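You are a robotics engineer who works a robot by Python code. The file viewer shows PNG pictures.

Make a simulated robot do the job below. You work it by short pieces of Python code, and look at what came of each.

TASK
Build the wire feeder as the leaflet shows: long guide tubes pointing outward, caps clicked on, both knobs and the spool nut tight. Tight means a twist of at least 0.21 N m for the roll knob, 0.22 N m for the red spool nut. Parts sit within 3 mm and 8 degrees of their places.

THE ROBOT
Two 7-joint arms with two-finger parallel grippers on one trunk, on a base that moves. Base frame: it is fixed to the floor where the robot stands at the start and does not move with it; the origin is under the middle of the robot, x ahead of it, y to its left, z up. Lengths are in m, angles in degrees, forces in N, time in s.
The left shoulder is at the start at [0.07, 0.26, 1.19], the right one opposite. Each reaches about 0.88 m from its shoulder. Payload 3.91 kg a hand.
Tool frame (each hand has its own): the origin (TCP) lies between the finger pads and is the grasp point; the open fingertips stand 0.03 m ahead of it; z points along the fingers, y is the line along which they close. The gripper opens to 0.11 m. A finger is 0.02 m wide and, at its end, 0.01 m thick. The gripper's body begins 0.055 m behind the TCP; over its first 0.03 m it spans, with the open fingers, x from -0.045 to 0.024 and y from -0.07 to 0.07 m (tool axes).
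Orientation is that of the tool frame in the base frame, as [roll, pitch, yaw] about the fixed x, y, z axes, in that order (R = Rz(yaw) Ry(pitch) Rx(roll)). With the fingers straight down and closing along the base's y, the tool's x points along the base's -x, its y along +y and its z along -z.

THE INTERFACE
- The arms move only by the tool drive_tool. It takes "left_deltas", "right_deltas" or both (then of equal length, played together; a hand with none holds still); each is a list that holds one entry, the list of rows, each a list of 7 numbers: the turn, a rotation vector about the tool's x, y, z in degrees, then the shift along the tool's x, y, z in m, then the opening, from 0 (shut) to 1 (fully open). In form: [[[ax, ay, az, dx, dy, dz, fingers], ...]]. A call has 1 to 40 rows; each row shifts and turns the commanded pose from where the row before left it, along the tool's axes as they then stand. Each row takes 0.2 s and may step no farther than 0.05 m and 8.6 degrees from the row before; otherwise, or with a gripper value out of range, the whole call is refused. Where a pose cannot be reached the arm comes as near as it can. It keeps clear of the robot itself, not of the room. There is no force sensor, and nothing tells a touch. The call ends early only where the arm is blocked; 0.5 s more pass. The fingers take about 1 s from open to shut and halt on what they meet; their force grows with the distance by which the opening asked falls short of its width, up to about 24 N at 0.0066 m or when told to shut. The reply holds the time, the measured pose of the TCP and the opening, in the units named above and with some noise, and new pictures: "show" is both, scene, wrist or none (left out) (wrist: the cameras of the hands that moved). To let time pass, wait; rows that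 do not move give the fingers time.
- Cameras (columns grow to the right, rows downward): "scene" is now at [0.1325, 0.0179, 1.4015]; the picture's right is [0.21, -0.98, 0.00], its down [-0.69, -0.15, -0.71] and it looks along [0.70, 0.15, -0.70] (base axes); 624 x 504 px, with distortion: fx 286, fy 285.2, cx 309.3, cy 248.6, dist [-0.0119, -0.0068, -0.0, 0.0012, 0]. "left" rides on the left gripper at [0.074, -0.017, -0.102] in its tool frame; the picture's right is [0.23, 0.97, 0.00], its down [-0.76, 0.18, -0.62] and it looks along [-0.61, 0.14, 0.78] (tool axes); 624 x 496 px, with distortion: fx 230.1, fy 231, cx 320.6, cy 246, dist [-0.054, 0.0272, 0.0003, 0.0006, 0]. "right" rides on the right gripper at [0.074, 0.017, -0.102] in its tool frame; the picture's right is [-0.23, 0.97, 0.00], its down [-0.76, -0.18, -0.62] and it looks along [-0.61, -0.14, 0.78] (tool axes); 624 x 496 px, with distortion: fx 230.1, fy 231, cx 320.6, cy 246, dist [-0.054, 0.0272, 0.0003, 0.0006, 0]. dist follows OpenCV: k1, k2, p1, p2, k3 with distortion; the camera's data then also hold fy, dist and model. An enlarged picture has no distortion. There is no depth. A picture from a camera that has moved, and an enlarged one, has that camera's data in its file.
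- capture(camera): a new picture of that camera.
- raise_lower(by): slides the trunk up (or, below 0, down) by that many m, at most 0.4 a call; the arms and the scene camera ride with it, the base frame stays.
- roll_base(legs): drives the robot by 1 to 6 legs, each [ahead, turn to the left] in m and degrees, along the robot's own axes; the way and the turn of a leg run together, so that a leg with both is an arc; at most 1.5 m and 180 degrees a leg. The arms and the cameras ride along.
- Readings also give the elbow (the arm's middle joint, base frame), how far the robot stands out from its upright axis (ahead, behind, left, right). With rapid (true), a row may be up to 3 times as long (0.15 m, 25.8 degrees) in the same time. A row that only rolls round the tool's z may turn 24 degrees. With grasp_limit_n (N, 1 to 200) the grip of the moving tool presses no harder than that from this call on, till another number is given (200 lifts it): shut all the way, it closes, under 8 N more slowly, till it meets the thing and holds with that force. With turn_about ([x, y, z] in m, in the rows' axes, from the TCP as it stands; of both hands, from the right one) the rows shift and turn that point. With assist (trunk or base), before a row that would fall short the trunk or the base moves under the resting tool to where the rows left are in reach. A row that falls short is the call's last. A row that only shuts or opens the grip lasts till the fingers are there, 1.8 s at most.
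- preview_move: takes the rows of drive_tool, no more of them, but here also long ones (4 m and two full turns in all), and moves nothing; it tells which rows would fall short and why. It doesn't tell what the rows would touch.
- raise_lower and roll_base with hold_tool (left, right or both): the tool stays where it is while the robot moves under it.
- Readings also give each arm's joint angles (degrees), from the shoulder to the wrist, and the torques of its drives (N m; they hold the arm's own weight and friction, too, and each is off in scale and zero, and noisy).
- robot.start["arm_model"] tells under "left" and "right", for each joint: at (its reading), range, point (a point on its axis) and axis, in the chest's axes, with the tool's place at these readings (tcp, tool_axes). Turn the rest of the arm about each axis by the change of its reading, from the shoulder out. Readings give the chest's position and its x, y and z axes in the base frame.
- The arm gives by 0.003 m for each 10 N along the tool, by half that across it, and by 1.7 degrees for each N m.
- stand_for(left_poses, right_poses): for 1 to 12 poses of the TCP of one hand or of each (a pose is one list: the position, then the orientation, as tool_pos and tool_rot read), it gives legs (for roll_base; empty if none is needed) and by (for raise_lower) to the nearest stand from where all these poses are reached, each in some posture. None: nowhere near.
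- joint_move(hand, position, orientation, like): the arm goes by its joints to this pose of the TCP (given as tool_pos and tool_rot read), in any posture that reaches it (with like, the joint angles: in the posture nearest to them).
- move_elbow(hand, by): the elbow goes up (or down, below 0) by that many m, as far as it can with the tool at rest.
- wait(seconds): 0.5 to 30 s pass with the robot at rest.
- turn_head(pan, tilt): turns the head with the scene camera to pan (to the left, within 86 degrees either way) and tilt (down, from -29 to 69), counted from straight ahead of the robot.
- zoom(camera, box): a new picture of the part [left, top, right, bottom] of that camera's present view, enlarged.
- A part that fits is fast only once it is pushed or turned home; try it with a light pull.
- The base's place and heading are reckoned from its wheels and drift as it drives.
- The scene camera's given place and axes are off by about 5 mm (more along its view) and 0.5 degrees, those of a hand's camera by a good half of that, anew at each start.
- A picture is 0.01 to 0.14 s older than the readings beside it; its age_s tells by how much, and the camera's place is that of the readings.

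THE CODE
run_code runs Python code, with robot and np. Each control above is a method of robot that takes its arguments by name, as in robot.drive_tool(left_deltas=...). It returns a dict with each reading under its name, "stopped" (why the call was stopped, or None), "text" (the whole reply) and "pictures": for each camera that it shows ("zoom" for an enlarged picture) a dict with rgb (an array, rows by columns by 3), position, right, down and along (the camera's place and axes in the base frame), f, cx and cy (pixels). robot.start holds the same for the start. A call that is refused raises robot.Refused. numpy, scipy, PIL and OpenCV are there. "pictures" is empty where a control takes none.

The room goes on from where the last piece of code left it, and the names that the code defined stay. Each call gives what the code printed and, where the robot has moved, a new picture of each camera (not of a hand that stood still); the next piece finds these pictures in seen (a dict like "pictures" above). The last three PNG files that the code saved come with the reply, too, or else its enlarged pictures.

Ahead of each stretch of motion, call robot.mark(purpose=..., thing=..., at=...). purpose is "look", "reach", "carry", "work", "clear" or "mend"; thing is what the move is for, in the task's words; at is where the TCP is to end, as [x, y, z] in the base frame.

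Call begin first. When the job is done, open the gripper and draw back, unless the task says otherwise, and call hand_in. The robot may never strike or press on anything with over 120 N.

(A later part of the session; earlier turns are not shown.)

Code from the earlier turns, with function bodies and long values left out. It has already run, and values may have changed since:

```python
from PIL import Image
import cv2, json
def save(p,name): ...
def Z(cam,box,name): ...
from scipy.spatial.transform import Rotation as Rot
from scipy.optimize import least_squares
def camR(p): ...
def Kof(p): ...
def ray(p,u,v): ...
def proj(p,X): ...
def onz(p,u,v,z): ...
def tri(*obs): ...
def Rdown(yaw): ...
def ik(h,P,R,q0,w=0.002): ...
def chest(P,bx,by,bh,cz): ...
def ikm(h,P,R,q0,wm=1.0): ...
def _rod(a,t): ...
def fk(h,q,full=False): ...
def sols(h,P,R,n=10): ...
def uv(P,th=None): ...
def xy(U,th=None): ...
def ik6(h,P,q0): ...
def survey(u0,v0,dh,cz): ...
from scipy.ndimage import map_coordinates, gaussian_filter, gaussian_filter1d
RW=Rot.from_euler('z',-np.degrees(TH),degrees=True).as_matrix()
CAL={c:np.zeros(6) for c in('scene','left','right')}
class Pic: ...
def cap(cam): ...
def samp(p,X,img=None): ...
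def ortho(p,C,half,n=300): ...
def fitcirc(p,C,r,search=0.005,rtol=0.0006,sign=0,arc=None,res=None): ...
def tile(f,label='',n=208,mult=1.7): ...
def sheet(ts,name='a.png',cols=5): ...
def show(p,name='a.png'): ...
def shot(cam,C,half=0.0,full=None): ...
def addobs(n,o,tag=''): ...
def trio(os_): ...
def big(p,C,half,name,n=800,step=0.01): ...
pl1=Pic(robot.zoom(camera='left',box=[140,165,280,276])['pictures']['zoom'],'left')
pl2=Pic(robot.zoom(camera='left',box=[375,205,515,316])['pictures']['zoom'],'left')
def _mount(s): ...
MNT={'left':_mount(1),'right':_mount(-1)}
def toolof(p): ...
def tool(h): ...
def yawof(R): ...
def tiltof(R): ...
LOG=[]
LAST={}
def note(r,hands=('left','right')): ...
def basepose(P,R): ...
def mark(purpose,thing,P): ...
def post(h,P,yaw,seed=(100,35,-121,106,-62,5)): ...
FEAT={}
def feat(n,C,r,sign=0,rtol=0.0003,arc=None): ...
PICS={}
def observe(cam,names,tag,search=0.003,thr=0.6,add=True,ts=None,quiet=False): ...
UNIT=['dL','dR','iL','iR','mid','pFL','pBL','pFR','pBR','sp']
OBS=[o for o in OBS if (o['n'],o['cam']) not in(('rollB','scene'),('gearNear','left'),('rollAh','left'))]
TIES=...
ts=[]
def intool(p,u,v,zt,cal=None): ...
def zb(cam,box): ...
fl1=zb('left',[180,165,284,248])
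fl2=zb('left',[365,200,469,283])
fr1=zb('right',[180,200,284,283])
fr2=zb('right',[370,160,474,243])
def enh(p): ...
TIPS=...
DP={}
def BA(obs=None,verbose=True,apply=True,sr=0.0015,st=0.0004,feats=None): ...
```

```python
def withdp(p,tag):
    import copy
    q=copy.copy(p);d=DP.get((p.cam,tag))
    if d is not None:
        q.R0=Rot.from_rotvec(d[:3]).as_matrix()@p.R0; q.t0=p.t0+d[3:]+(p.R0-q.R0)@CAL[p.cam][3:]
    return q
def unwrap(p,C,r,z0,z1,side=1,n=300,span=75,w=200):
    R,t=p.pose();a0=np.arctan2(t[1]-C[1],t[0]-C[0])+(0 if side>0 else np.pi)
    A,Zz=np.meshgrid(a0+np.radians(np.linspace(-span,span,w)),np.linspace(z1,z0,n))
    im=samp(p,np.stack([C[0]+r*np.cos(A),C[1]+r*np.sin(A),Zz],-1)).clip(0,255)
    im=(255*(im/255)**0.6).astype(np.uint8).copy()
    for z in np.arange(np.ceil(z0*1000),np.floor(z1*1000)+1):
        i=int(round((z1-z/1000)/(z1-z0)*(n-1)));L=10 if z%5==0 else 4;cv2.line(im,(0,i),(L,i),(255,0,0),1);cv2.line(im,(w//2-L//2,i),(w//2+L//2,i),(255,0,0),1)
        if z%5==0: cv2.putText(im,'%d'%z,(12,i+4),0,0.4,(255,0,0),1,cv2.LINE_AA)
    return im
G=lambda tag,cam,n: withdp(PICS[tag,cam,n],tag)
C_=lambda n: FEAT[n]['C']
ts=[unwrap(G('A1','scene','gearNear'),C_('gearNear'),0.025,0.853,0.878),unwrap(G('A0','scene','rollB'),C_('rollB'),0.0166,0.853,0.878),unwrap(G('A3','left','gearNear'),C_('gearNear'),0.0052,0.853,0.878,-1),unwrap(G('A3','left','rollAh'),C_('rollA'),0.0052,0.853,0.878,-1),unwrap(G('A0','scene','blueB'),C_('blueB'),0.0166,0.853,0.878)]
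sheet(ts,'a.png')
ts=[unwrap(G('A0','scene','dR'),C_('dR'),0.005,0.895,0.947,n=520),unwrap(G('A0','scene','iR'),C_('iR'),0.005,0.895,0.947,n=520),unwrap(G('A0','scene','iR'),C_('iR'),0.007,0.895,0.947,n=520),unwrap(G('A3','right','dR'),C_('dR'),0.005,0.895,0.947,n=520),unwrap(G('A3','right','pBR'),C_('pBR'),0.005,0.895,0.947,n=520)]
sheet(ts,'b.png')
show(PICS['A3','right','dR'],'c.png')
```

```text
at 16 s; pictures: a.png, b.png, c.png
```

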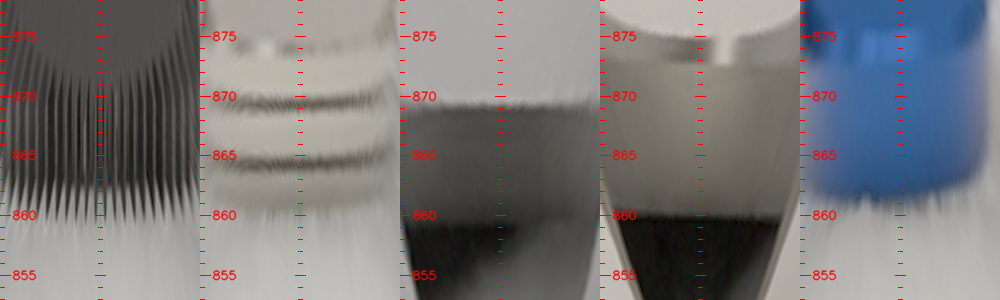

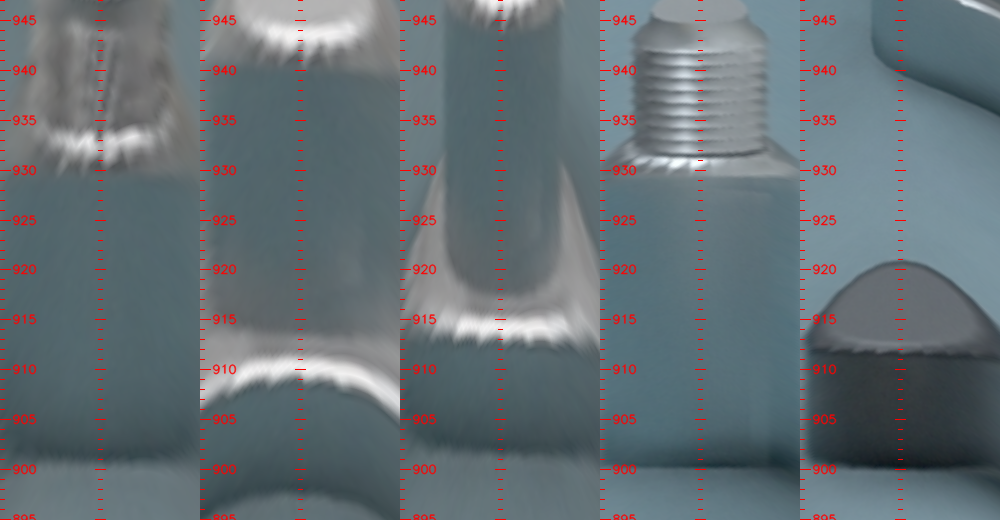

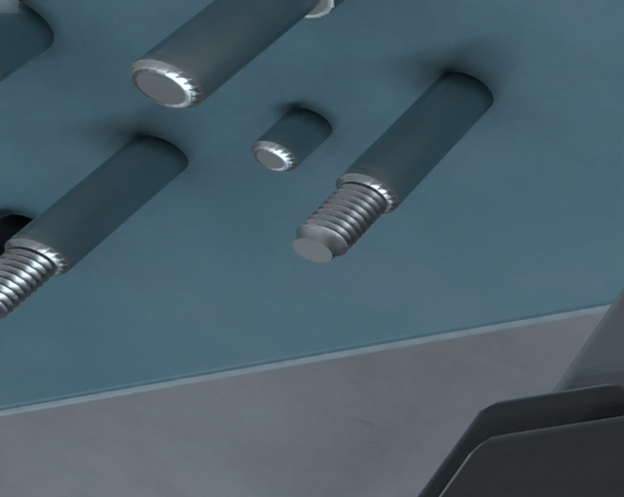

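```python
WID={'left':0.11,'right':0.11}
def plan(P0,R0,w0,wps,vmax=0.2,acc=0.35,wmax=40.):
    # wps: dicts P, yaw or R, w, rad (corner radius), v (speed limit on the leg to it)
    Ps=[np.array(P0,float)];Rs=[R0];Ws=[w0];rads=[0];vs=[]
    for w in wps:
        Ps.append(np.array(w.get('P',Ps[-1]),float));Rs.append(w['R'] if 'R' in w else Rdown(w['yaw']) if 'yaw' in w else Rs[-1]);Ws.append(w.get('w',Ws[-1]));rads.append(w.get('rad',0.03));vs.append(w.get('v',vmax))
    n=len(wps);rv=[Rot.from_matrix(Rs[i+1]@Rs[i].T).as_rotvec() for i in range(n)]
    for i,w in enumerate(wps):
        if 'spin' in w and np.sign(rv[i][2])!=np.sign(w['spin']): rv[i]=rv[i]*(1-2*np.pi/np.linalg.norm(rv[i]))
    Ls=[max(np.linalg.norm(Ps[i+1]-Ps[i]),1e-6) for i in range(n)]
    N=400;S=np.linspace(0,n,N*n+1)
    def prog(i,s): # progress 0..1 of leg i with blended corners
        a=min(rads[i]/Ls[i],0.5) if i>0 else 0; b=min(rads[i+1]/Ls[i],0.5) if i<n-1 else 0
        ap=min(rads[i]/Ls[i-1],0.5) if i>0 else 0; bn=min(rads[i+1]/Ls[i+1],0.5) if i<n-1 else 0
        x=s-i;y=np.clip(x,0,1)
        if a>0: m=(x>-ap)&(x<a);t=(x[m]+ap)/(a+ap);y[m]=a*t*t
        if b>0: m=(x>1-b)&(x<1+bn);t=(x[m]-1+b)/(b+bn);y[m]=1-b*(1-t)**2
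        return y
    Y=np.array([prog(i,S) for i in range(n)])
    P=Ps[0]+Y.T@np.diff(np.array(Ps),axis=0);Wd=Ws[0]+Y.T@np.diff(Ws)
    ang=Y.T@np.array([np.degrees(np.linalg.norm(r_)) for r_ in rv])
    ds=np.maximum(np.maximum(np.linalg.norm(np.diff(P,axis=0),axis=1),np.diff(ang)/wmax*vmax),np.abs(np.diff(Wd))/0.09*vmax)+1e-9
    vl=np.array(vs)[np.minimum(S.astype(int),n-1)].astype(float);vl[0]=vl[-1]=0.004
    for i in range(1,len(S)): vl[i]=min(vl[i],np.sqrt(vl[i-1]**2+2*acc*ds[i-1]))
    for i in range(len(S)-2,-1,-1): vl[i]=min(vl[i],np.sqrt(vl[i+1]**2+2*acc*0.7*ds[i]))
    T=np.r_[0,np.cumsum(ds/((vl[1:]+vl[:-1])/2))];k=max(1,int(np.ceil(T[-1]/0.2)));ts=np.linspace(0,T[-1],k+1)
    out=[]
    for t in ts[1:]:
        y=np.array([np.interp(t,T,Y[i]) for i in range(n)]);R=R0
        for i in range(n): R=Rot.from_rotvec(rv[i]*y[i]).as_matrix()@R
        out.append((Ps[0]+y@np.diff(np.array(Ps),axis=0),R,Ws[0]+y@np.diff(Ws)))
    return out
def torows(P0,R0,poses):
    rows=[];P,R=P0,R0
    for P1,R1,w in poses:
        rows.append([*map(float,Rot.from_matrix(R.T@R1).as_rotvec(degrees=True)),*map(float,R.T@(P1-P)),float(np.clip(w/0.11,0,1))]);P,R=P1,R1
    return rows
def rowsfor(h,wps,start=None,**k):
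    P0,R0=start or tool(h);return torows(P0,R0,plan(P0,R0,WID[h],wps,**k))
def send(d,**kw):
    n=max(len(v) for v in d.values())
    for h in d:
        d[h]=d[h]+[[0,0,0,0,0,0,d[h][-1][6]]]*(n-len(d[h]))
    r=robot.drive_tool(**{h+'_deltas':[v] for h,v in d.items()},**kw)
    for h in d: WID[h]=d[h][-1][6]*0.11
    note(r,tuple(d));return r
def go(h,wps,extra=(),kw={},preview=False,**k):
    rows=rowsfor(h,wps,**k)+list(extra)
    if preview: print(len(rows),robot.preview_move(**{h+'_deltas':[rows]})['text']);return rows
    return send({h:rows},**kw)
def grip(h,w,lim=None):
    return send({h:[[0,0,0,0,0,0,w/0.11]]},**({'grasp_limit_n':lim} if lim else {}))
def teeth(p,C,rp,N,arc=None):
    an=np.radians(np.arange(0,360,0.25) if arc is None else np.array(arc,float));rr=rp+np.linspace(-0.0004,0.0006,5)
    X=np.stack([C[0]+np.outer(rr,np.cos(an)),C[1]+np.outer(rr,np.sin(an)),np.full((5,len(an)),C[2])],-1)
    g=samp(p,X).mean((0,2));g=g-gaussian_filter1d(g,360/N/0.25,mode='nearest');return an,g
def phase(p,C,rp,N,arc=None,bright=True):
    an,g=teeth(p,C,rp,N,arc);z=(g*np.exp(1j*N*an)).mean()*(1 if bright else -1);return np.degrees(np.angle(z))/N%(360/N),abs(z)
pg=withdp(shot('left',C_('gearNear'),0.03),'A3');pp=withdp(shot('left',C_('pinion'),0.016),'A3');pf=withdp(shot('left',C_('gearFar'),0.03),'A3')
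for p,n,rp in((pg,'gearNear',0.024),(pp,'pinion',0.012),(pf,'gearFar',0.024)):
    an,g=teeth(p,C_(n),rp,36);sp_=np.abs(np.fft.rfft(g));print(n,np.argsort(-sp_[15:70])[:3]+15)
Image.fromarray(np.hstack([big(pg,C_('gearNear'),0.03,None,600),big(pp,C_('pinion'),0.015,None,600)])).save('a.png')
rows=go('left',[dict(P=[0.5193,0.2744,0.92],w=0.064,yaw=-135),dict(P=[0.5193,0.2744,0.8913],v=0.06)],preview=True);print(np.round(rows,4))
```

```text
gearNear [47 48 49]
pinion [24 23 48]
gearFar [47 49 48]
8 every row is in reach
[[ 0.0005  0.0013  0.002   0.0001  0.0001  0.0049  0.9691]
 [ 0.0014  0.0037  0.0056  0.0002  0.0003  0.0136  0.8829]
 [ 0.002   0.0052  0.008   0.0003  0.0004  0.0194  0.76  ]
 [ 0.0015  0.0038  0.0059  0.0002  0.0003  0.0158  0.6694]
 [ 0.0009  0.0023  0.0036  0.0001  0.0002  0.0121  0.6147]
 [ 0.0005  0.0013  0.002   0.0001  0.0001  0.0118  0.5835]
 [ 0.      0.0001  0.0001  0.      0.      0.0117  0.5818]
 [ 0.      0.      0.     -0.      0.      0.0055  0.5818]]
at 16 s; pictures: scene, a.png
```

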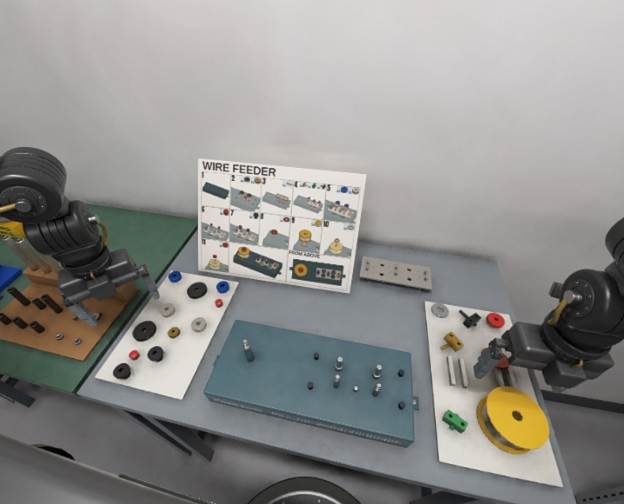

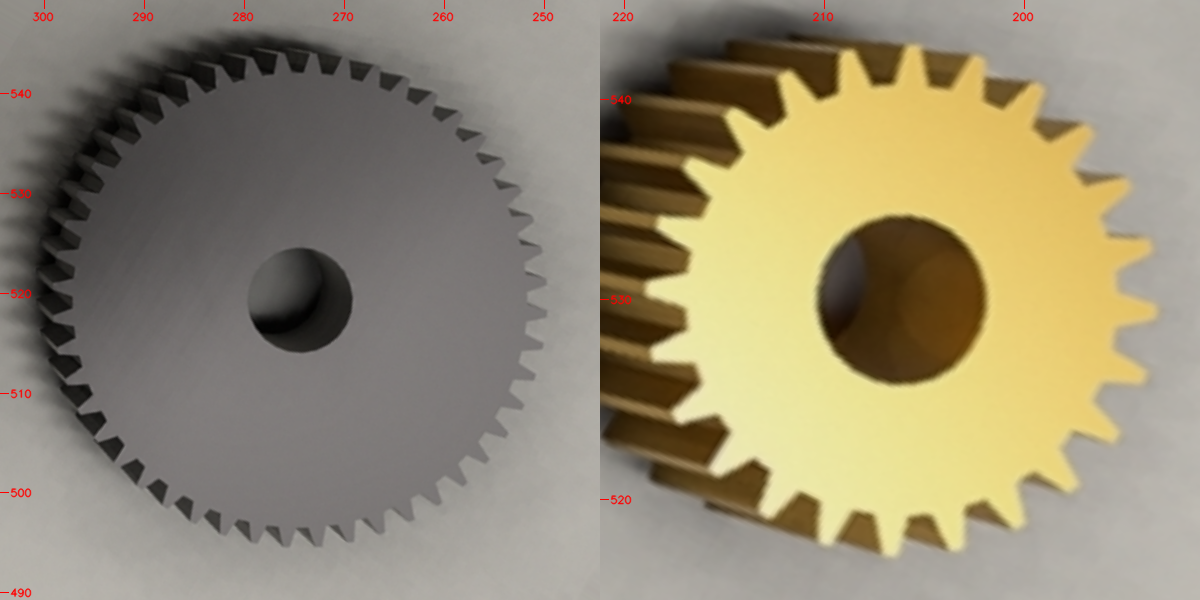

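```python
Pk=np.array([*C_('gearNear')[:2],0.8917])
mark('reach','big gear',Pk)
r=go('left',[dict(P=Pk+[0,0,0.03],w=0.064,yaw=-130),dict(P=Pk,v=0.06)])
ts=[];observe('left',['gearNear','rollA','rollAh','pinion','rollB','rollBh'],'L1',ts=ts);sheet(ts,'a.png')
show(shot('left',C_('gearNear'),0.05),'b.png');show(shot('scene',C_('gearNear'),0.05),'c.png')
```

```text
left P [519.41 274.27 890.15] yaw -130.24 tilt [-0.29  0.11] w 0.0637 
   q [100.5, 69.0, -125.0, 118.5, -66.1, -8.2, 7.0] tq [12.48, -2.01, 5.57, 0.45, -0.07, -0.1, 0.0]
gearNear left [517.91 272.4  869.21] d [-1.41 -2.04] r 5.06 inl 0.25 X
rollA left [579.25 252.13 873.16] d [-0.8   0.09] r 15.68 inl 0.79 
rollAh left [579.24 252.13 873.16] d [-0.76  0.15] r 5.93 inl 0.89 
pinion left [529.38 206.53 869.19] d [-0.6   0.32] r 4.18 inl 0.75 
rollB left [559.01 160.54 873.15] d [-0.33  1.64] r 15.65 inl 0.42 X
rollBh left [558.02 156.19 873.16] d [-1.36 -2.66] r 5.65 inl 0.47 X
at 18 s; pictures: scene, left, a.png, b.png, c.png
```

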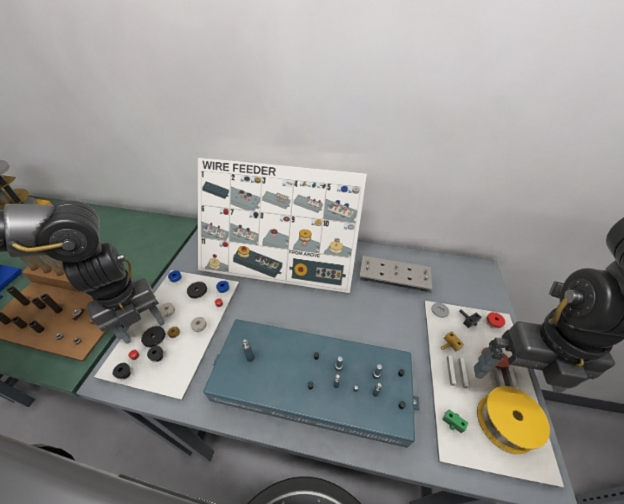

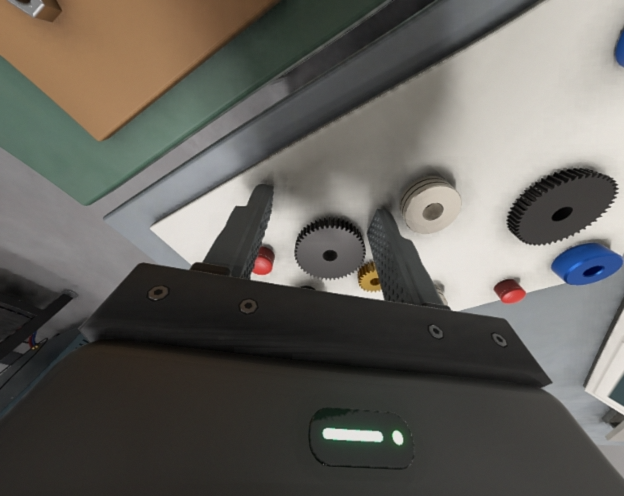

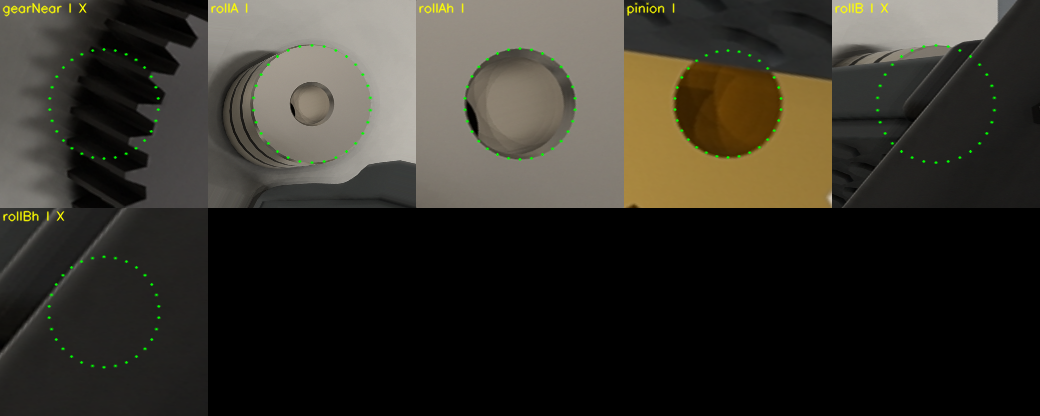

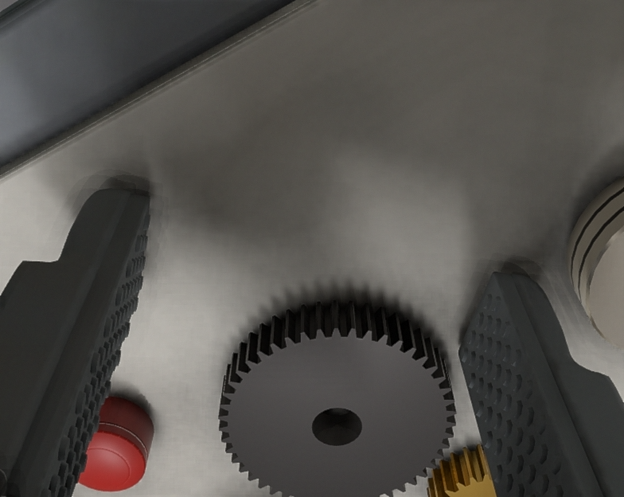

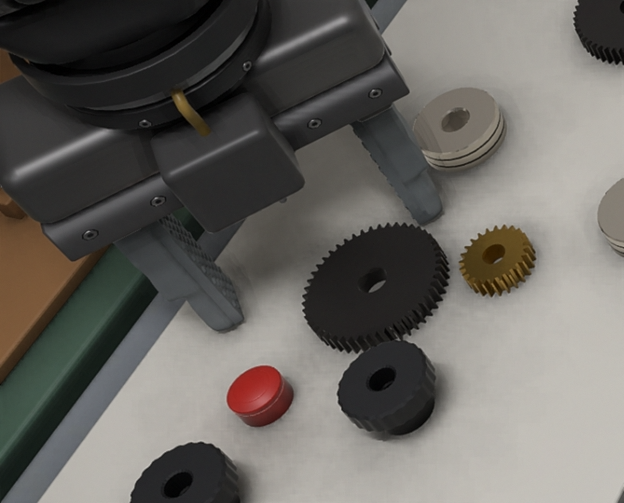

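```python
print([ (l['h'],l['t']) for l in LOG]); print(r['text'])
fL=cap('left');c0=fL.onz(329.5,255.5,0.8692);print(c0)
pg=shot('left',c0,0.03);o=fitcirc(pg,c0,0.00525,search=0.003,rtol=0.0002,sign=1);print(o['C'],o['r'],o['inl'])
P,R=tool('left');print('in tool',R.T@(o['C']-P),'shift',o['C']-C_('gearNear'))
fS=cap('scene');gs=shot('scene',[0.53,0.235,0.865],0.11,fS)
big(gs,[0.52,0.235,0.8692],0.11,'a.png')
ts=[];observe('scene',['pinion','gearFar','rollA','dL','dR','pFL','pBR','sp'],'L1',ts=ts)
o2=fitcirc(shot('scene',o['C']),o['C'],0.0051,search=0.003,rtol=0.0002);print(o2['C'],*trio([o,o2]))
```

```text
[('left', 7.0), ('right', 7.0), ('left', 12.1), ('right', 12.1), ('left', 15.7), ('right', 15.7), ('left', 17.6), ('right', 17.6)]
clock: 17.6
left_tool_pos: [0.3749, 0.4539, 0.8895]
left_tool_rot: [-179.8, 0.1, 72.4]
left_width: 0.0637
left_joint angles: [100.5, 69.0, -125.0, 118.5, -66.1, -8.2, 7.0]
left_joint torques: [12.48, -2.01, 5.57, 0.45, -0.07, -0.1, 0.0]
left_elbow: [0.1841, 0.5358, 1.2551]
right_tool_pos: [0.6568, -0.2249, 1.0002]
right_tool_rot: [179.9, -0.2, 22.6]
right_width: 0.11
right_joint angles: [117.4, 40.9, -125.1, 136.8, -64.4, 2.4, -0.5]
right_joint torques: [13.38, -3.02, 4.19, -1.04, -0.08, 0.42, -0.26]
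right_elbow: [0.6984, -0.4311, 1.3642]
left joints allow a turn about the tool's z of: [180.0, -160.0]
trunk travel left (down, up): [-0.755, 0.185]
robot x, y, heading: [0.2008, -0.1079, 22.0]
stands out: [0.487, 0.284, 0.682, 0.568]
chest position: [0.1945, -0.1104, 1.2433]
chest axes: [[0.927, 0.375, -0.0001], [-0.375, 0.927, 0.0], [0.0001, 0.0001, 1.0]]
head pan, tilt: [12.1, 44.5]
[0.5098 0.246  0.8692]
[0.51   0.2458 0.8692] 0.005207069269204257 1.0
in tool [-0.0278  0.0114  0.0209] shift [-0.0093 -0.0287 -0.    ]
pinion scene [530.13 206.13 869.19] d [ 0.15 -0.08] r 4.10 inl 0.82 
gearFar scene [651.62 211.67 869.23] d [0.04 0.09] r 5.04 inl 0.79 
rollA scene [577.88 249.36 873.16] d [-2.16 -2.68] r 15.95 inl 0.49 X
dL scene [ 477.09 -169.87  943.45] d [ 0.05 -0.07] r 3.01 inl 1.00 
dR scene [ 477.15 -241.89  943.46] d [ 0.11 -0.09] r 3.01 inl 1.00 
pFL scene [ 465.07 -123.88  911.47] d [ 0.13 -0.02] r 4.33 inl 1.00 
pBR scene [ 523.08 -287.88  911.44] d [ 0.08 -0.1 ] r 4.29 inl 0.99 
sp scene [494.63   4.48 970.5 ] d [ 0.07 -0.07] r 3.01 inl 1.00 
[0.5101 0.2449 0.8692] [0.5101 0.2453 0.8688] [0.2184 0.2184]
at 18 s; pictures: a.png
```

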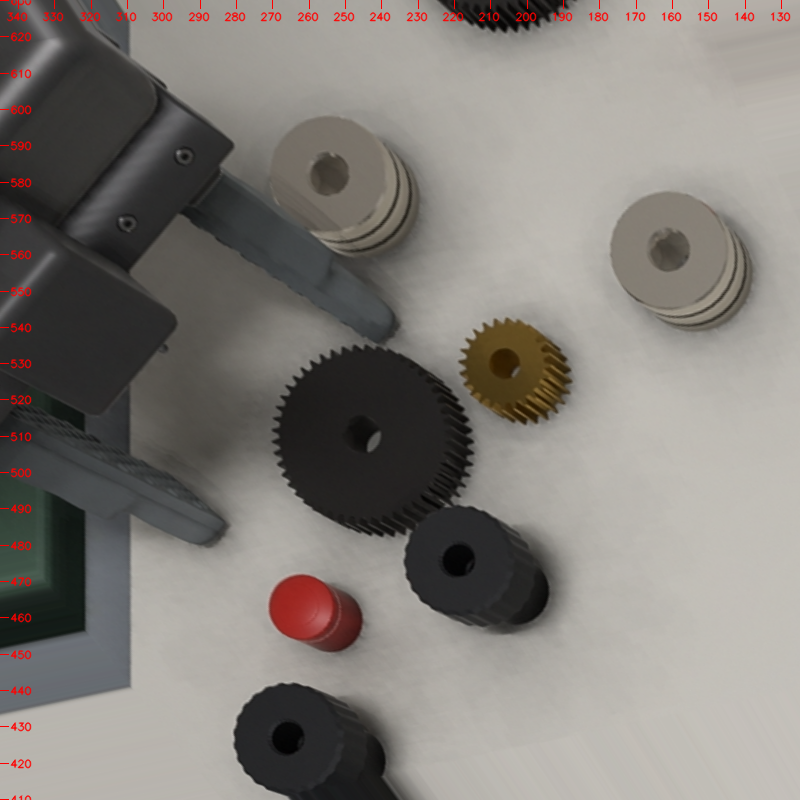

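```python
OBS=[o for o in OBS if not(o['n']=='rollBh' and o['tag']=='L1')]
CMD={'left':(np.array([519.05,274.76,890.68])/1e3,Rdown(-130.03)),'right':(np.array([0.52,-0.46,1.0]),Rdown(180))}
def rowsfor(h,wps,start=None,**k):
    P0,R0=start or CMD[h];return torows(P0,R0,plan(P0,R0,WID[h],wps,**k))
def send(d,**kw):
    n=max(len(v) for v in d.values())
    for h in d: d[h]=d[h]+[[0,0,0,0,0,0,d[h][-1][6]]]*(n-len(d[h]))
    t0=LAST['clock']
    r=robot.drive_tool(**{h+'_deltas':[v] for h,v in d.items()},**kw)
    for h in d:
        WID[h]=d[h][-1][6]*0.11;P,R=CMD[h]
        for w in d[h]: P=P+R@np.array(w[3:6]);R=R@Rot.from_rotvec(w[:3],degrees=True).as_matrix()
        CMD[h]=(P,R)
    note(r,tuple(d))
    for l in LOG[-2:]:
        h=l['h'];l['cmd']=CMD[h]
        if h in d: print('   meas-cmd mm',np.round((l['P']-CMD[h][0])*1e3,2),'deg',np.round(Rot.from_matrix(l['R']@CMD[h][1].T).as_rotvec(degrees=True),2),'rows',n,'dt %.1f'%(r['clock']-t0))
    return r
def note(r,hands=('left','right')):
    LAST.update(r)
    for h in('left','right'):
        p=cap(h);P,R=toolof(p)
        Pm=RW@np.array(r[h+'_tool_pos']);Rm_=RW@Rot.from_euler('xyz',r[h+'_tool_rot'],degrees=True).as_matrix()
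        LOG.append(dict(h=h,P=P,R=R,Pm=Pm,Rm=Rm_,q=np.array(r[h+'_joint angles']),tq=np.array(r[h+'_joint torques']),w=r[h+'_width'],t=r['clock']))
        if h in hands: print(h,'P',np.round(P*1000,2),'yaw %.2f'%yawof(R),'tilt',np.round(tiltof(R),2),'w',r[h+'_width'],'\n   q',r[h+'_joint angles'],'tq',r[h+'_joint torques'])
    if r['stopped']: print('STOPPED',r['stopped'])
    extra=[l for l in r['text'].split('\n') if l.split(':')[0] not in r]
    if extra: print(extra)
feat('gear1',[0.5101,0.2453,0.8692],0.0052,0,0.0002)
feat('knob1',[0.467,0.209,0.884],0.0046,0,0.0008);feat('knob2',[0.4205,0.255,0.884],0.0046,0,0.0008)
for n in('knob1','knob2'):
    d=FEAT[n];oa=fitcirc(shot('scene',d['C']),d['C'],0.0045,search=0.006,rtol=0.0008);ob=fitcirc(withdp(PICS['A3','left','pinion'] if n=='knob1' else fl1,'A3'),d['C'],0.0045,search=0.006,rtol=0.0008)
    print(n,oa['C'],oa['r'],oa['inl'],ob['C'],ob['r'],ob['inl'],*trio([oa,ob]))
Pk=np.array([0.5103,0.2453,0.8915])
mark('mend','big gear',Pk)
P0=CMD['left'][0]
r=go('left',[dict(P=P0+[0,0,0.022],rad=0.008,v=0.08),dict(P=Pk+[0,0,0.022],yaw=-195,w=0.060)])
ts=[];observe('left',['gear1','pinion','rollAh','knob1','knob2'],'L2',ts=ts,search=0.004);sheet(ts,'a.png');show(shot('left',C_('gear1'),0.05),'b.png')
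```

```text
knob1 [0.4706 0.2092 0.884 ] 0.004309757527107085 1.0 [0.4703 0.2088 0.884 ] 0.004263277292103145 0.9861111111111112 [0.4705 0.209  0.8844] [0.0182 0.0182]
knob2 [0.4231 0.255  0.884 ] 0.004317477302299399 1.0 [0.4226 0.2547 0.884 ] 0.004276272038606535 0.9722222222222222 [0.4229 0.2548 0.8844] [0.0977 0.0977]
left P [509.75 245.4  913.78] yaw 165.22 tilt [0.02 0.21] w 0.0601 
   q [102.1, 67.2, -123.0, 125.6, -69.5, -8.8, -48.7] tq [12.04, -3.07, 5.57, 0.41, -0.04, -0.07, 0.06]
   meas-cmd mm [-0.55  0.1   0.28] deg [ 0.21 -0.02  0.22] rows 14 dt 3.1
gear1 left [510.28 246.08 869.2 ] d [0.18 0.78] r 5.23 inl 0.79 
pinion left [529.68 206.74 869.19] d [-0.3   0.53] r 4.22 inl 1.00 
rollAh left [579.59 252.48 873.16] d [-0.41  0.49] r 5.96 inl 0.85 
knob1 left [469.26 209.37 884.  ] d [2.26 0.37] r 4.93 inl 0.39 X
knob2 left [423.4  256.91 884.  ] d [2.9  1.91] r 3.95 inl 0.57 X
at 21 s; pictures: scene, left, a.png, b.png
```

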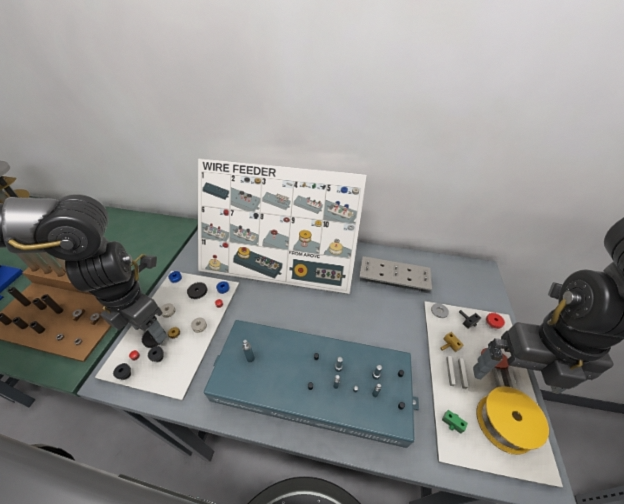

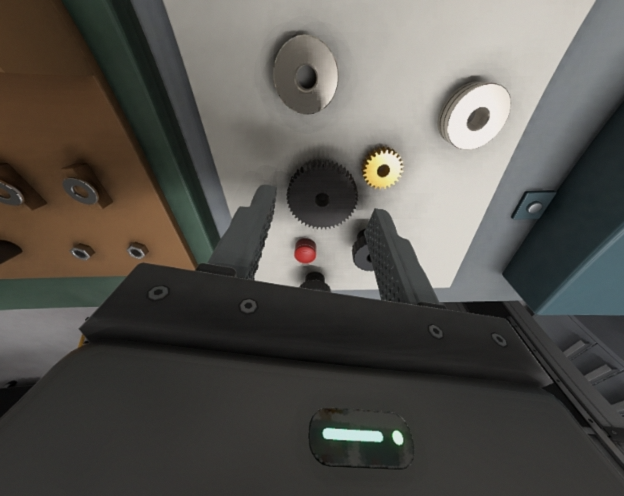

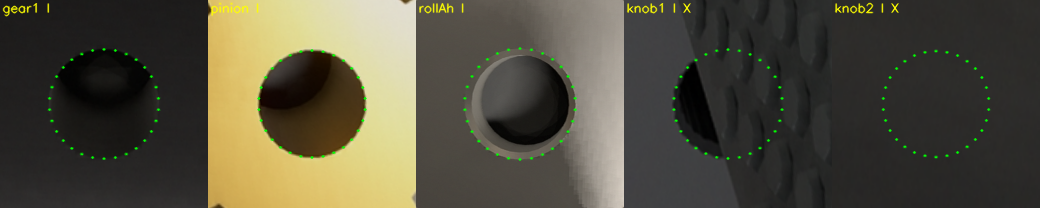

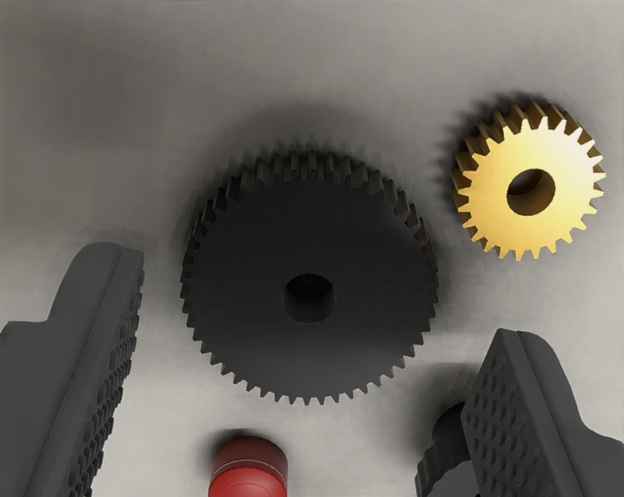

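```python
FEAT['knob1'].update(C=np.array([0.4705,0.209,0.8844]),r=0.0043,rtol=0.0002);FEAT['knob2'].update(C=np.array([0.4229,0.2548,0.8844]),r=0.0043,rtol=0.0002)
Pk=np.array([0.5104,0.2457,0.8915])
mark('reach','big gear',Pk)
r=go('left',[dict(P=Pk,v=0.05)])
o=observe('left',['gear1','pinion','rollAh'],'L3')
P,R=tool('left');d=R.T@(o['gear1']['C']-P);print('in tool',d*1e3)
if np.abs(d[:2]).max()<0.002:
    r=grip('left',0,15)
    ts=[];o=observe('left',['gear1','pinion','rollAh'],'L3b',ts=ts,add=False);P,R=tool('left');print('in tool',R.T@(o['gear1']['C']-P)*1e3)
    sheet(ts,'a.png');show(shot('left',C_('gear1'),0.04),'b.png')
```

```text
left P [510.46 246.14 891.58] yaw 164.82 tilt [0.1  0.15] w 0.0601 
   q [98.4, 66.5, -123.4, 123.3, -66.5, -11.1, -51.1] tq [12.27, -2.31, 5.72, 0.22, -0.05, 0.03, -0.01]
   meas-cmd mm [0.06 0.44 0.08] deg [ 0.15 -0.1  -0.18] rows 3 dt 1.1
gear1 left [510.7  245.79 869.2 ] d [0.6  0.49] r 5.20 inl 0.92 
pinion left [530.05 206.52 869.19] d [0.07 0.31] r 4.21 inl 1.00 
rollAh left [579.79 252.21 873.16] d [-0.21  0.22] r 5.95 inl 0.82 
in tool [ 0.3055  0.3361 22.3797]
left P [509.93 246.19 891.77] yaw 164.81 tilt [0.03 0.14] w 0.0462 
   q [98.4, 66.6, -123.3, 123.4, -66.6, -11.0, -51.1] tq [13.28, -1.52, 5.71, 0.47, -0.13, -0.06, 0.02]
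   meas-cmd mm [-0.47  0.49  0.27] deg [ 0.14 -0.03 -0.19] rows 1 dt 1.4
gear1 left [510.32 246.22 869.2 ] d [0.22 0.92] r 5.23 inl 0.89 
pinion left [529.96 206.59 869.19] d [-0.03  0.37] r 4.21 inl 1.00 
rollAh left [579.67 252.25 873.16] d [-0.33  0.27] r 5.94 inl 0.79 
in tool [ 0.3665 -0.0686 22.5674]
at 23 s; pictures: scene, left, a.png, b.png
```

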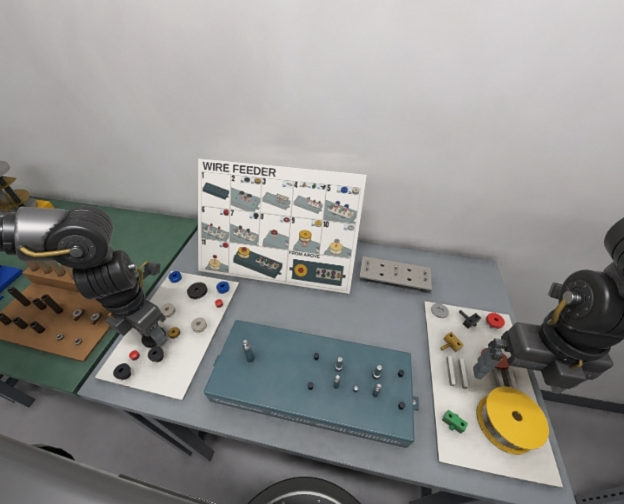

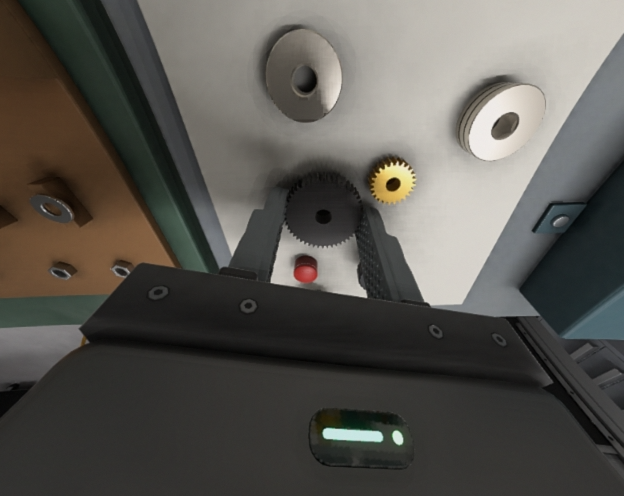

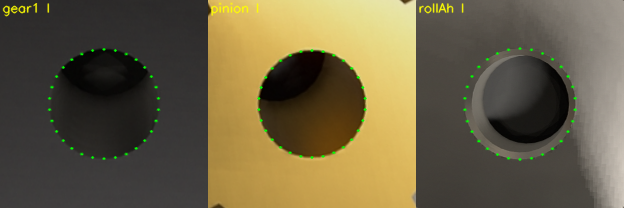

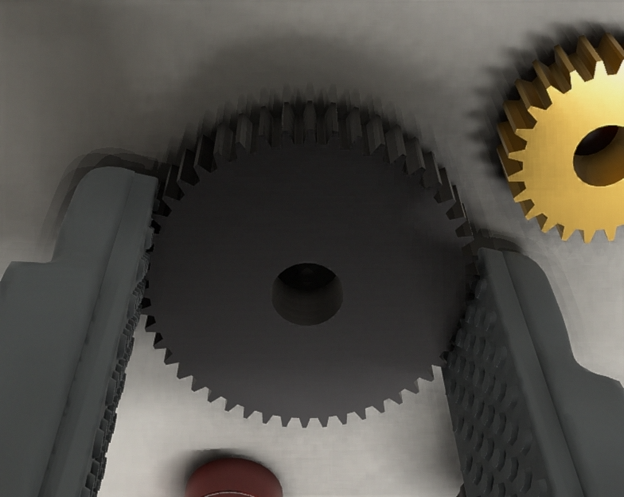

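```python
import copy
def toolpic(p):
    q=copy.copy(p);Rm,tm=MNT[p.cam];Fl=np.diag([-1.,1,-1]);q.R0=Fl@Rm;q.t0=Fl@tm;return q   # frame: tool with yaw 0, TCP at origin, z up
def inhand(h,zt,r,xy=(0,0),sign=0,search=0.003,rtol=0.0002,arc=None,ts=None,half=None):
    f=cap(h);P,R=toolof(f);C=P+R@np.array([xy[0],xy[1],zt]);p=toolpic(shot(h,C,half or r*1.4+search,f))
    o=fitcirc(p,[-xy[0],xy[1],-zt],r,search=search,rtol=rtol,sign=sign,arc=arc)
    if ts is not None: ts.append(tile(o,'held'))
    g=np.array([-o['C'][0],o['C'][1],zt]);print('in hand',np.round(g*1e3,2),'r %.2f inl %.2f'%(o['r']*1e3,o['inl']));return g,o
def locate(cam,tag,names=None,sr=0.002,st=0.0005):
    ob=[o for o in OBS if o['cam']==cam and o['tag']==tag and (names is None or o['n'] in names)];c=CAL[cam];Rc=Rot.from_rotvec(c[:3]).as_matrix()
    def err(x):
        e=[]
        for o in ob:
            D=Rot.from_rotvec(x[:3]*1e-3).as_matrix()@o['R0']@Rc@o['d'];v=FEAT[o['n']]['C']-(o['t0']+o['R0']@c[3:]+x[3:]*1e-3);e.append(v-D*(v@D))
        return np.array(e).reshape(-1,3)
    def f(x):
        e=err(x)/0.0001;n=np.linalg.norm(e,axis=1)+1e-9;return np.r_[(e*(np.sqrt(4*np.log1p(n*n/4))/n)[:,None]).ravel(),x[:3]*1e-3/sr,x[3:]*1e-3/st]
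    x=least_squares(lambda x:np.r_[err(x).ravel()/0.0002,x[:3]*1e-3/sr,x[3:]*1e-3/st],np.zeros(6)).x
    x=least_squares(f,x).x;DP[cam,tag]=x*1e-3
    print('locate',cam,tag,'deg',np.round(np.degrees(x[:3]*1e-3),2),'mm',np.round(x[3:],2),{o['n']:round(float(np.linalg.norm(e))*1e3,2) for o,e in zip(ob,err(x))})
    p=withdp(cap(cam),tag)
    return p if cam=='scene' else toolof(p)
g1=np.array([0.00037,-0.00007,0.0225])
Ph=np.array([*C_('dL')[:2],0.986])
mark('carry','big gear',Ph)
P0=CMD['left'][0]
r=go('left',[dict(P=P0+[0,0,0.07],rad=0.04),dict(P=[0.50,0.11,1.028],rad=0.06,yaw=152),dict(P=[0.479,-0.15,1.028],yaw=130,rad=0.035),dict(P=Ph,v=0.1)],vmax=0.22)
ts=[];g1,_=inhand('left',0.0225,0.0052,ts=ts);observe('left',UNIT[:9],'L4',ts=ts);sheet(ts,'a.png');show(shot('right',C_('dL'),0.04),'b.png')
```

```text
left P [ 477.24 -168.95  985.67] yaw 129.75 tilt [-0.14  0.15] w 0.0462 
   q [111.3, -5.2, -111.9, 124.6, -58.7, 5.0, -12.6] tq [17.52, 3.5, 5.47, -1.26, -0.09, -0.03, 0.05]
   meas-cmd mm [ 0.2   0.86 -0.33] deg [ 0.15  0.14 -0.25] rows 17 dt 3.9
in hand [ 0.45 -0.1  22.5 ] r 5.29 inl 0.99
dL left [ 475.01 -168.3   943.45] d [-2.02  1.5 ] r 3.14 inl 0.31 X
dR left [ 476.8  -242.51  943.46] d [-0.24 -0.71] r 2.98 inl 1.00 
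iL left [ 512.12 -171.58  940.85] d [ 1.43 -1.73] r 3.81 inl 0.24 X
iR left [ 510.85 -242.41  940.85] d [ 0.11 -0.89] r 3.44 inl 0.89 
mid left [ 477.05 -206.59  911.46] d [ 0.24 -0.91] r 2.39 inl 0.82 
pFL left [ 465.65 -121.42  911.47] d [0.71 2.44] r 4.04 inl 0.38 X
pBL left [ 522.84 -124.27  911.48] d [-0.16 -0.38] r 4.31 inl 0.96 
pFR left [ 464.48 -288.62  911.46] d [-0.46 -0.84] r 4.30 inl 0.89
at 27 s; pictures: scene, left, a.png, b.png
```

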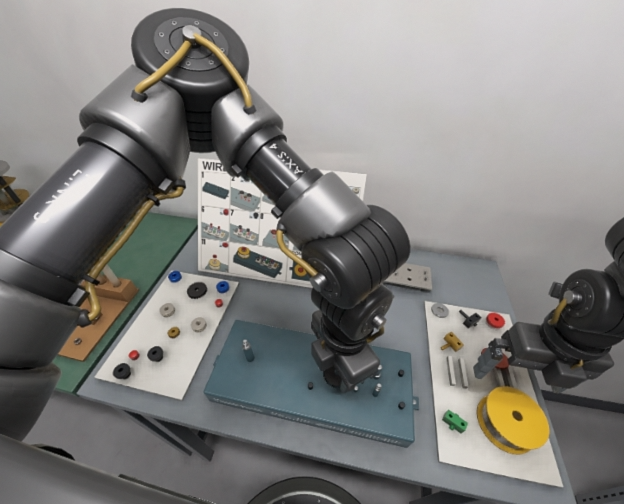

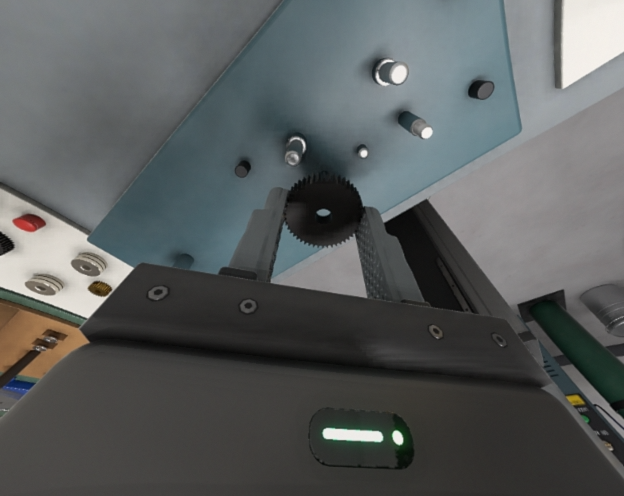

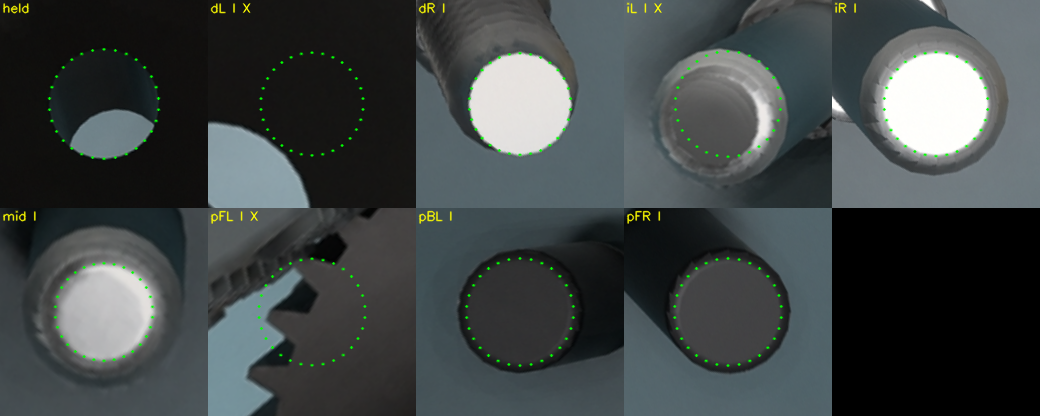

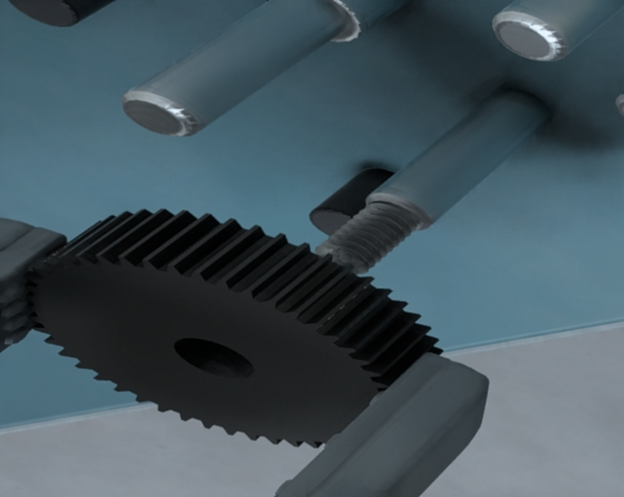

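```python
FEAT['iL']['r']=FEAT['iR']['r']=0.0035;FEAT['mid']['r']=0.0025
observe('right',['dR','pBR','pFR','pBL'],'L4',search=0.0015)
TIES+= [('gearFar','gear1'),('gearFar','pinion'),('knob1','knob2')]
e=BA(feats=UNIT+['pinion','gearFar','gear1'])
P,R=locate('left','L4');g1,_=inhand('left',0.0225,0.0052)
print(P*1e3,tiltof(R));Gc=P+R@g1;print('gear top',Gc*1e3,'shaft - gear',(C_('dL')-Gc)*1e3)
pr=withdp(shot('right',Gc,0.03),'L4');o=fitcirc(pr,Gc,0.0052,search=0.002,rtol=0.0002);print(o['C']*1e3,o['r'],o['inl']);sheet([tile(o)],'a.png')
```

```text
dR right [ 476.69 -241.46  943.46] d [-0.35  0.34] r 2.98 inl 0.79 
pBR right [ 522.65 -287.28  911.44] d [-0.35  0.51] r 4.52 inl 0.64 
pFR right [ 464.46 -287.23  911.46] d [-0.48  0.55] r 4.50 inl 0.64 
pBL right [ 522.51 -122.76  911.48] d [-0.49  1.12] r 4.17 inl 0.49 X
scene deg [ 0.19 -0.   -0.37] mm [0.56 0.92 1.95] sd [0.86 1.08 0.79]
left deg [-0.03  0.02  0.02] mm [-1.92 -1.02  3.7 ] sd [0.34 0.5  0.71]
right deg [ 0.06  0.13 -0.22] mm [-0.78  1.83  0.47] sd [0.3  0.5  0.76]
tip [-0.0958  0.4317 -0.1325] res [0.27 0.14 0.06 0.47 0.07 0.33 0.12 0.36]
('left', 'A0') 6 rms 0.04 max 0.07 dp deg [0.05 0.01 0.03] mm [-0.1   0.17  0.26]
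('left', 'A1') 6 rms 0.19 max 0.45 dp deg [ 0.03  0.06 -0.03] mm [-0.21  0.02  0.07]
('left', 'A3') 6 rms 0.05 max 0.10 dp deg [0.01 0.05 0.03] mm [-0.01 -0.18 -0.63]
('left', 'L1') 3 rms 0.02 max 0.03 dp deg [ 0.   -0.02  0.02] mm [0.28 0.22 0.11]
('left', 'L2') 3 rms 0.01 max 0.01 dp deg [-0.03 -0.02  0.01] mm [ 0.1  -0.28 -0.04]
('left', 'L3') 3 rms 0.02 max 0.02 dp deg [-0.01  0.02 -0.02] mm [-0.03 -0.08  0.17]
('left', 'L4') 5 rms 0.15 max 0.27 dp deg [ 0.03 -0.01  0.  ] mm [-0.1   0.37 -0.16]
('right', 'A0') 10 rms 0.07 max 0.14 dp deg [-0.05  0.03  0.02] mm [-0.25 -0.73  0.7 ]
('right', 'A1') 11 rms 0.07 max 0.12 dp deg [ 0.05 -0.07  0.01] mm [ 0.32  0.39 -0.12]
('right', 'A2') 10 rms 0.06 max 0.12 dp deg [-0.07  0.02 -0.01] mm [ 0.06 -0.03 -0.22]
('right', 'A3') 3 rms 0.09 max 0.11 dp deg [ 0.01  0.01 -0.03] mm [-0.15  0.31 -0.1 ]
('right', 'L4') 3 rms 0.04 max 0.06 dp deg [-0.02 -0.01 -0.01] mm [ 0.1  -0.18 -0.02]
('scene', 'A0') 14 rms 0.09 max 0.18 dp deg [ 0. -0. -0.] mm [-0.01 -0.07  0.06]
('scene', 'A1') 10 rms 0.03 max 0.05 dp deg [-0. -0.  0.] mm [ 0.02  0.03 -0.04]
('scene', 'L1') 7 rms 0.06 max 0.10 dp deg [ 0.  0. -0.] mm [-0.01  0.04 -0.03]
dL [ 476.93 -170.04  943.53] [0.24 0.26 0.86]
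dR [ 476.97 -242.01  943.55] [0.27 0.25 0.86]
gear1 [510.29 245.67 868.66] [0.29 0.26 0.8 ]
gearFar [651.36 211.74 868.66] [0.31 0.29 0.8 ]
iL [ 510.59 -170.06  940.75] [0.23 0.25 0.89]
iR [ 510.74 -241.81  940.74] [0.25 0.25 0.89]
mid [ 476.75 -205.98  911.05] [0.27 0.25 0.92]
pBL [ 522.8  -124.12  911.71] [0.23 0.26 0.85]
pBR [ 522.93 -287.93  911.69] [0.28 0.25 0.85]
pFL [ 464.77 -124.13  911.71] [0.25 0.29 0.85]
pFR [ 464.87 -287.94  911.71] [0.3  0.25 0.85]
pinion [529.73 206.25 868.64] [0.26 0.25 0.79]
sp [494.3    4.3  970.45] [1.56 1.16 3.23]
locate left L4 deg [ 0.03 -0.01  0.01] mm [-0.1   0.38 -0.16] {'dR': 0.04, 'iR': 0.14, 'mid': 0.26, 'pBL': 0.07, 'pFR': 0.11}
in hand [ 0.57 -0.09 22.5 ] r 5.28 inl 1.00
[ 477.1493 -168.524   985.5303] [-0.1337  0.1836]
gear top [ 477.5308 -168.8294  963.0283] shaft - gear [ -0.6006  -1.2154 -19.5004]
[ 477.558  -168.9379  963.0283] 0.005170121152455056 0.8611111111111112
at 27 s; pictures: a.png
```

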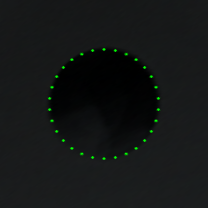

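```python
def aim(h,Ptrue,target,keep=0.5):
    # command for a true TCP target, given the true TCP now; keep = share of the present tracking error taken to persist
    return np.array(target)-keep*(Ptrue-CMD[h][0])
T=np.array([*C_('dL')[:2],0.970])-np.r_[(Rdown(130)@g1)[:2],0]
Pc=aim('left',P,T);print(Pc*1e3)
mark('carry','big gear',[*T[:2],0.932])
r=go('left',[dict(P=[*Pc[:2],0.981],rad=0.002,v=0.04),dict(P=Pc,v=0.03)])
def check(h,tag,names,zt,rr,tgt,sign=0,g0=(0,0),ts=None):
    observe(h,names,tag,search=0.002,quiet=True,ts=ts);P,R=locate(h,tag);g,_=inhand(h,zt,rr,g0,sign=sign,ts=ts);Gc=P+R@g
    print('TCP',np.round(P*1e3,2),'tilt',np.round(tiltof(R),2),'part top',np.round(Gc*1e3,2),'target-part',np.round((np.array(tgt)[:2]-Gc[:2])*1e3,2));return P,R,g
ts=[];P,R,g1=check('left','L5',['dR','iR','mid','pBL','pFR','pBR'],0.0225,0.0052,C_('dL'),ts=ts);sheet(ts,'a.png')
Image.fromarray(np.hstack([enh(shot('left',C_('dL'),0.02)),enh(shot('right',C_('dL'),0.03))])).save('b.png')
```

```text
[ 476.4388 -170.3104  970.2348]
left P [ 476.71 -170.43  969.93] yaw 129.84 tilt [-0.21  0.14] w 0.0462 
   q [109.2, -6.1, -113.3, 123.8, -58.6, 2.9, -12.9] tq [16.88, 2.86, 5.27, -1.25, -0.11, -0.08, 0.04]
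   meas-cmd mm [ 0.27 -0.12 -0.3 ] deg [ 0.14  0.21 -0.16] rows 3 dt 0.9
locate left L5 deg [ 0.02  0.1  -0.12] mm [-0.63  0.28 -0.18] {'dR': 0.11, 'iR': 0.1, 'mid': 0.14, 'pBL': 0.07}
in hand [ 0.55 -0.09 22.5 ] r 5.26 inl 0.92
TCP [ 476.   -169.99  969.87] tilt [-0.3   0.16] part top [ 476.3  -170.29  947.36] target-part [0.63 0.25]
at 28 s; pictures: scene, left, a.png, b.png
```

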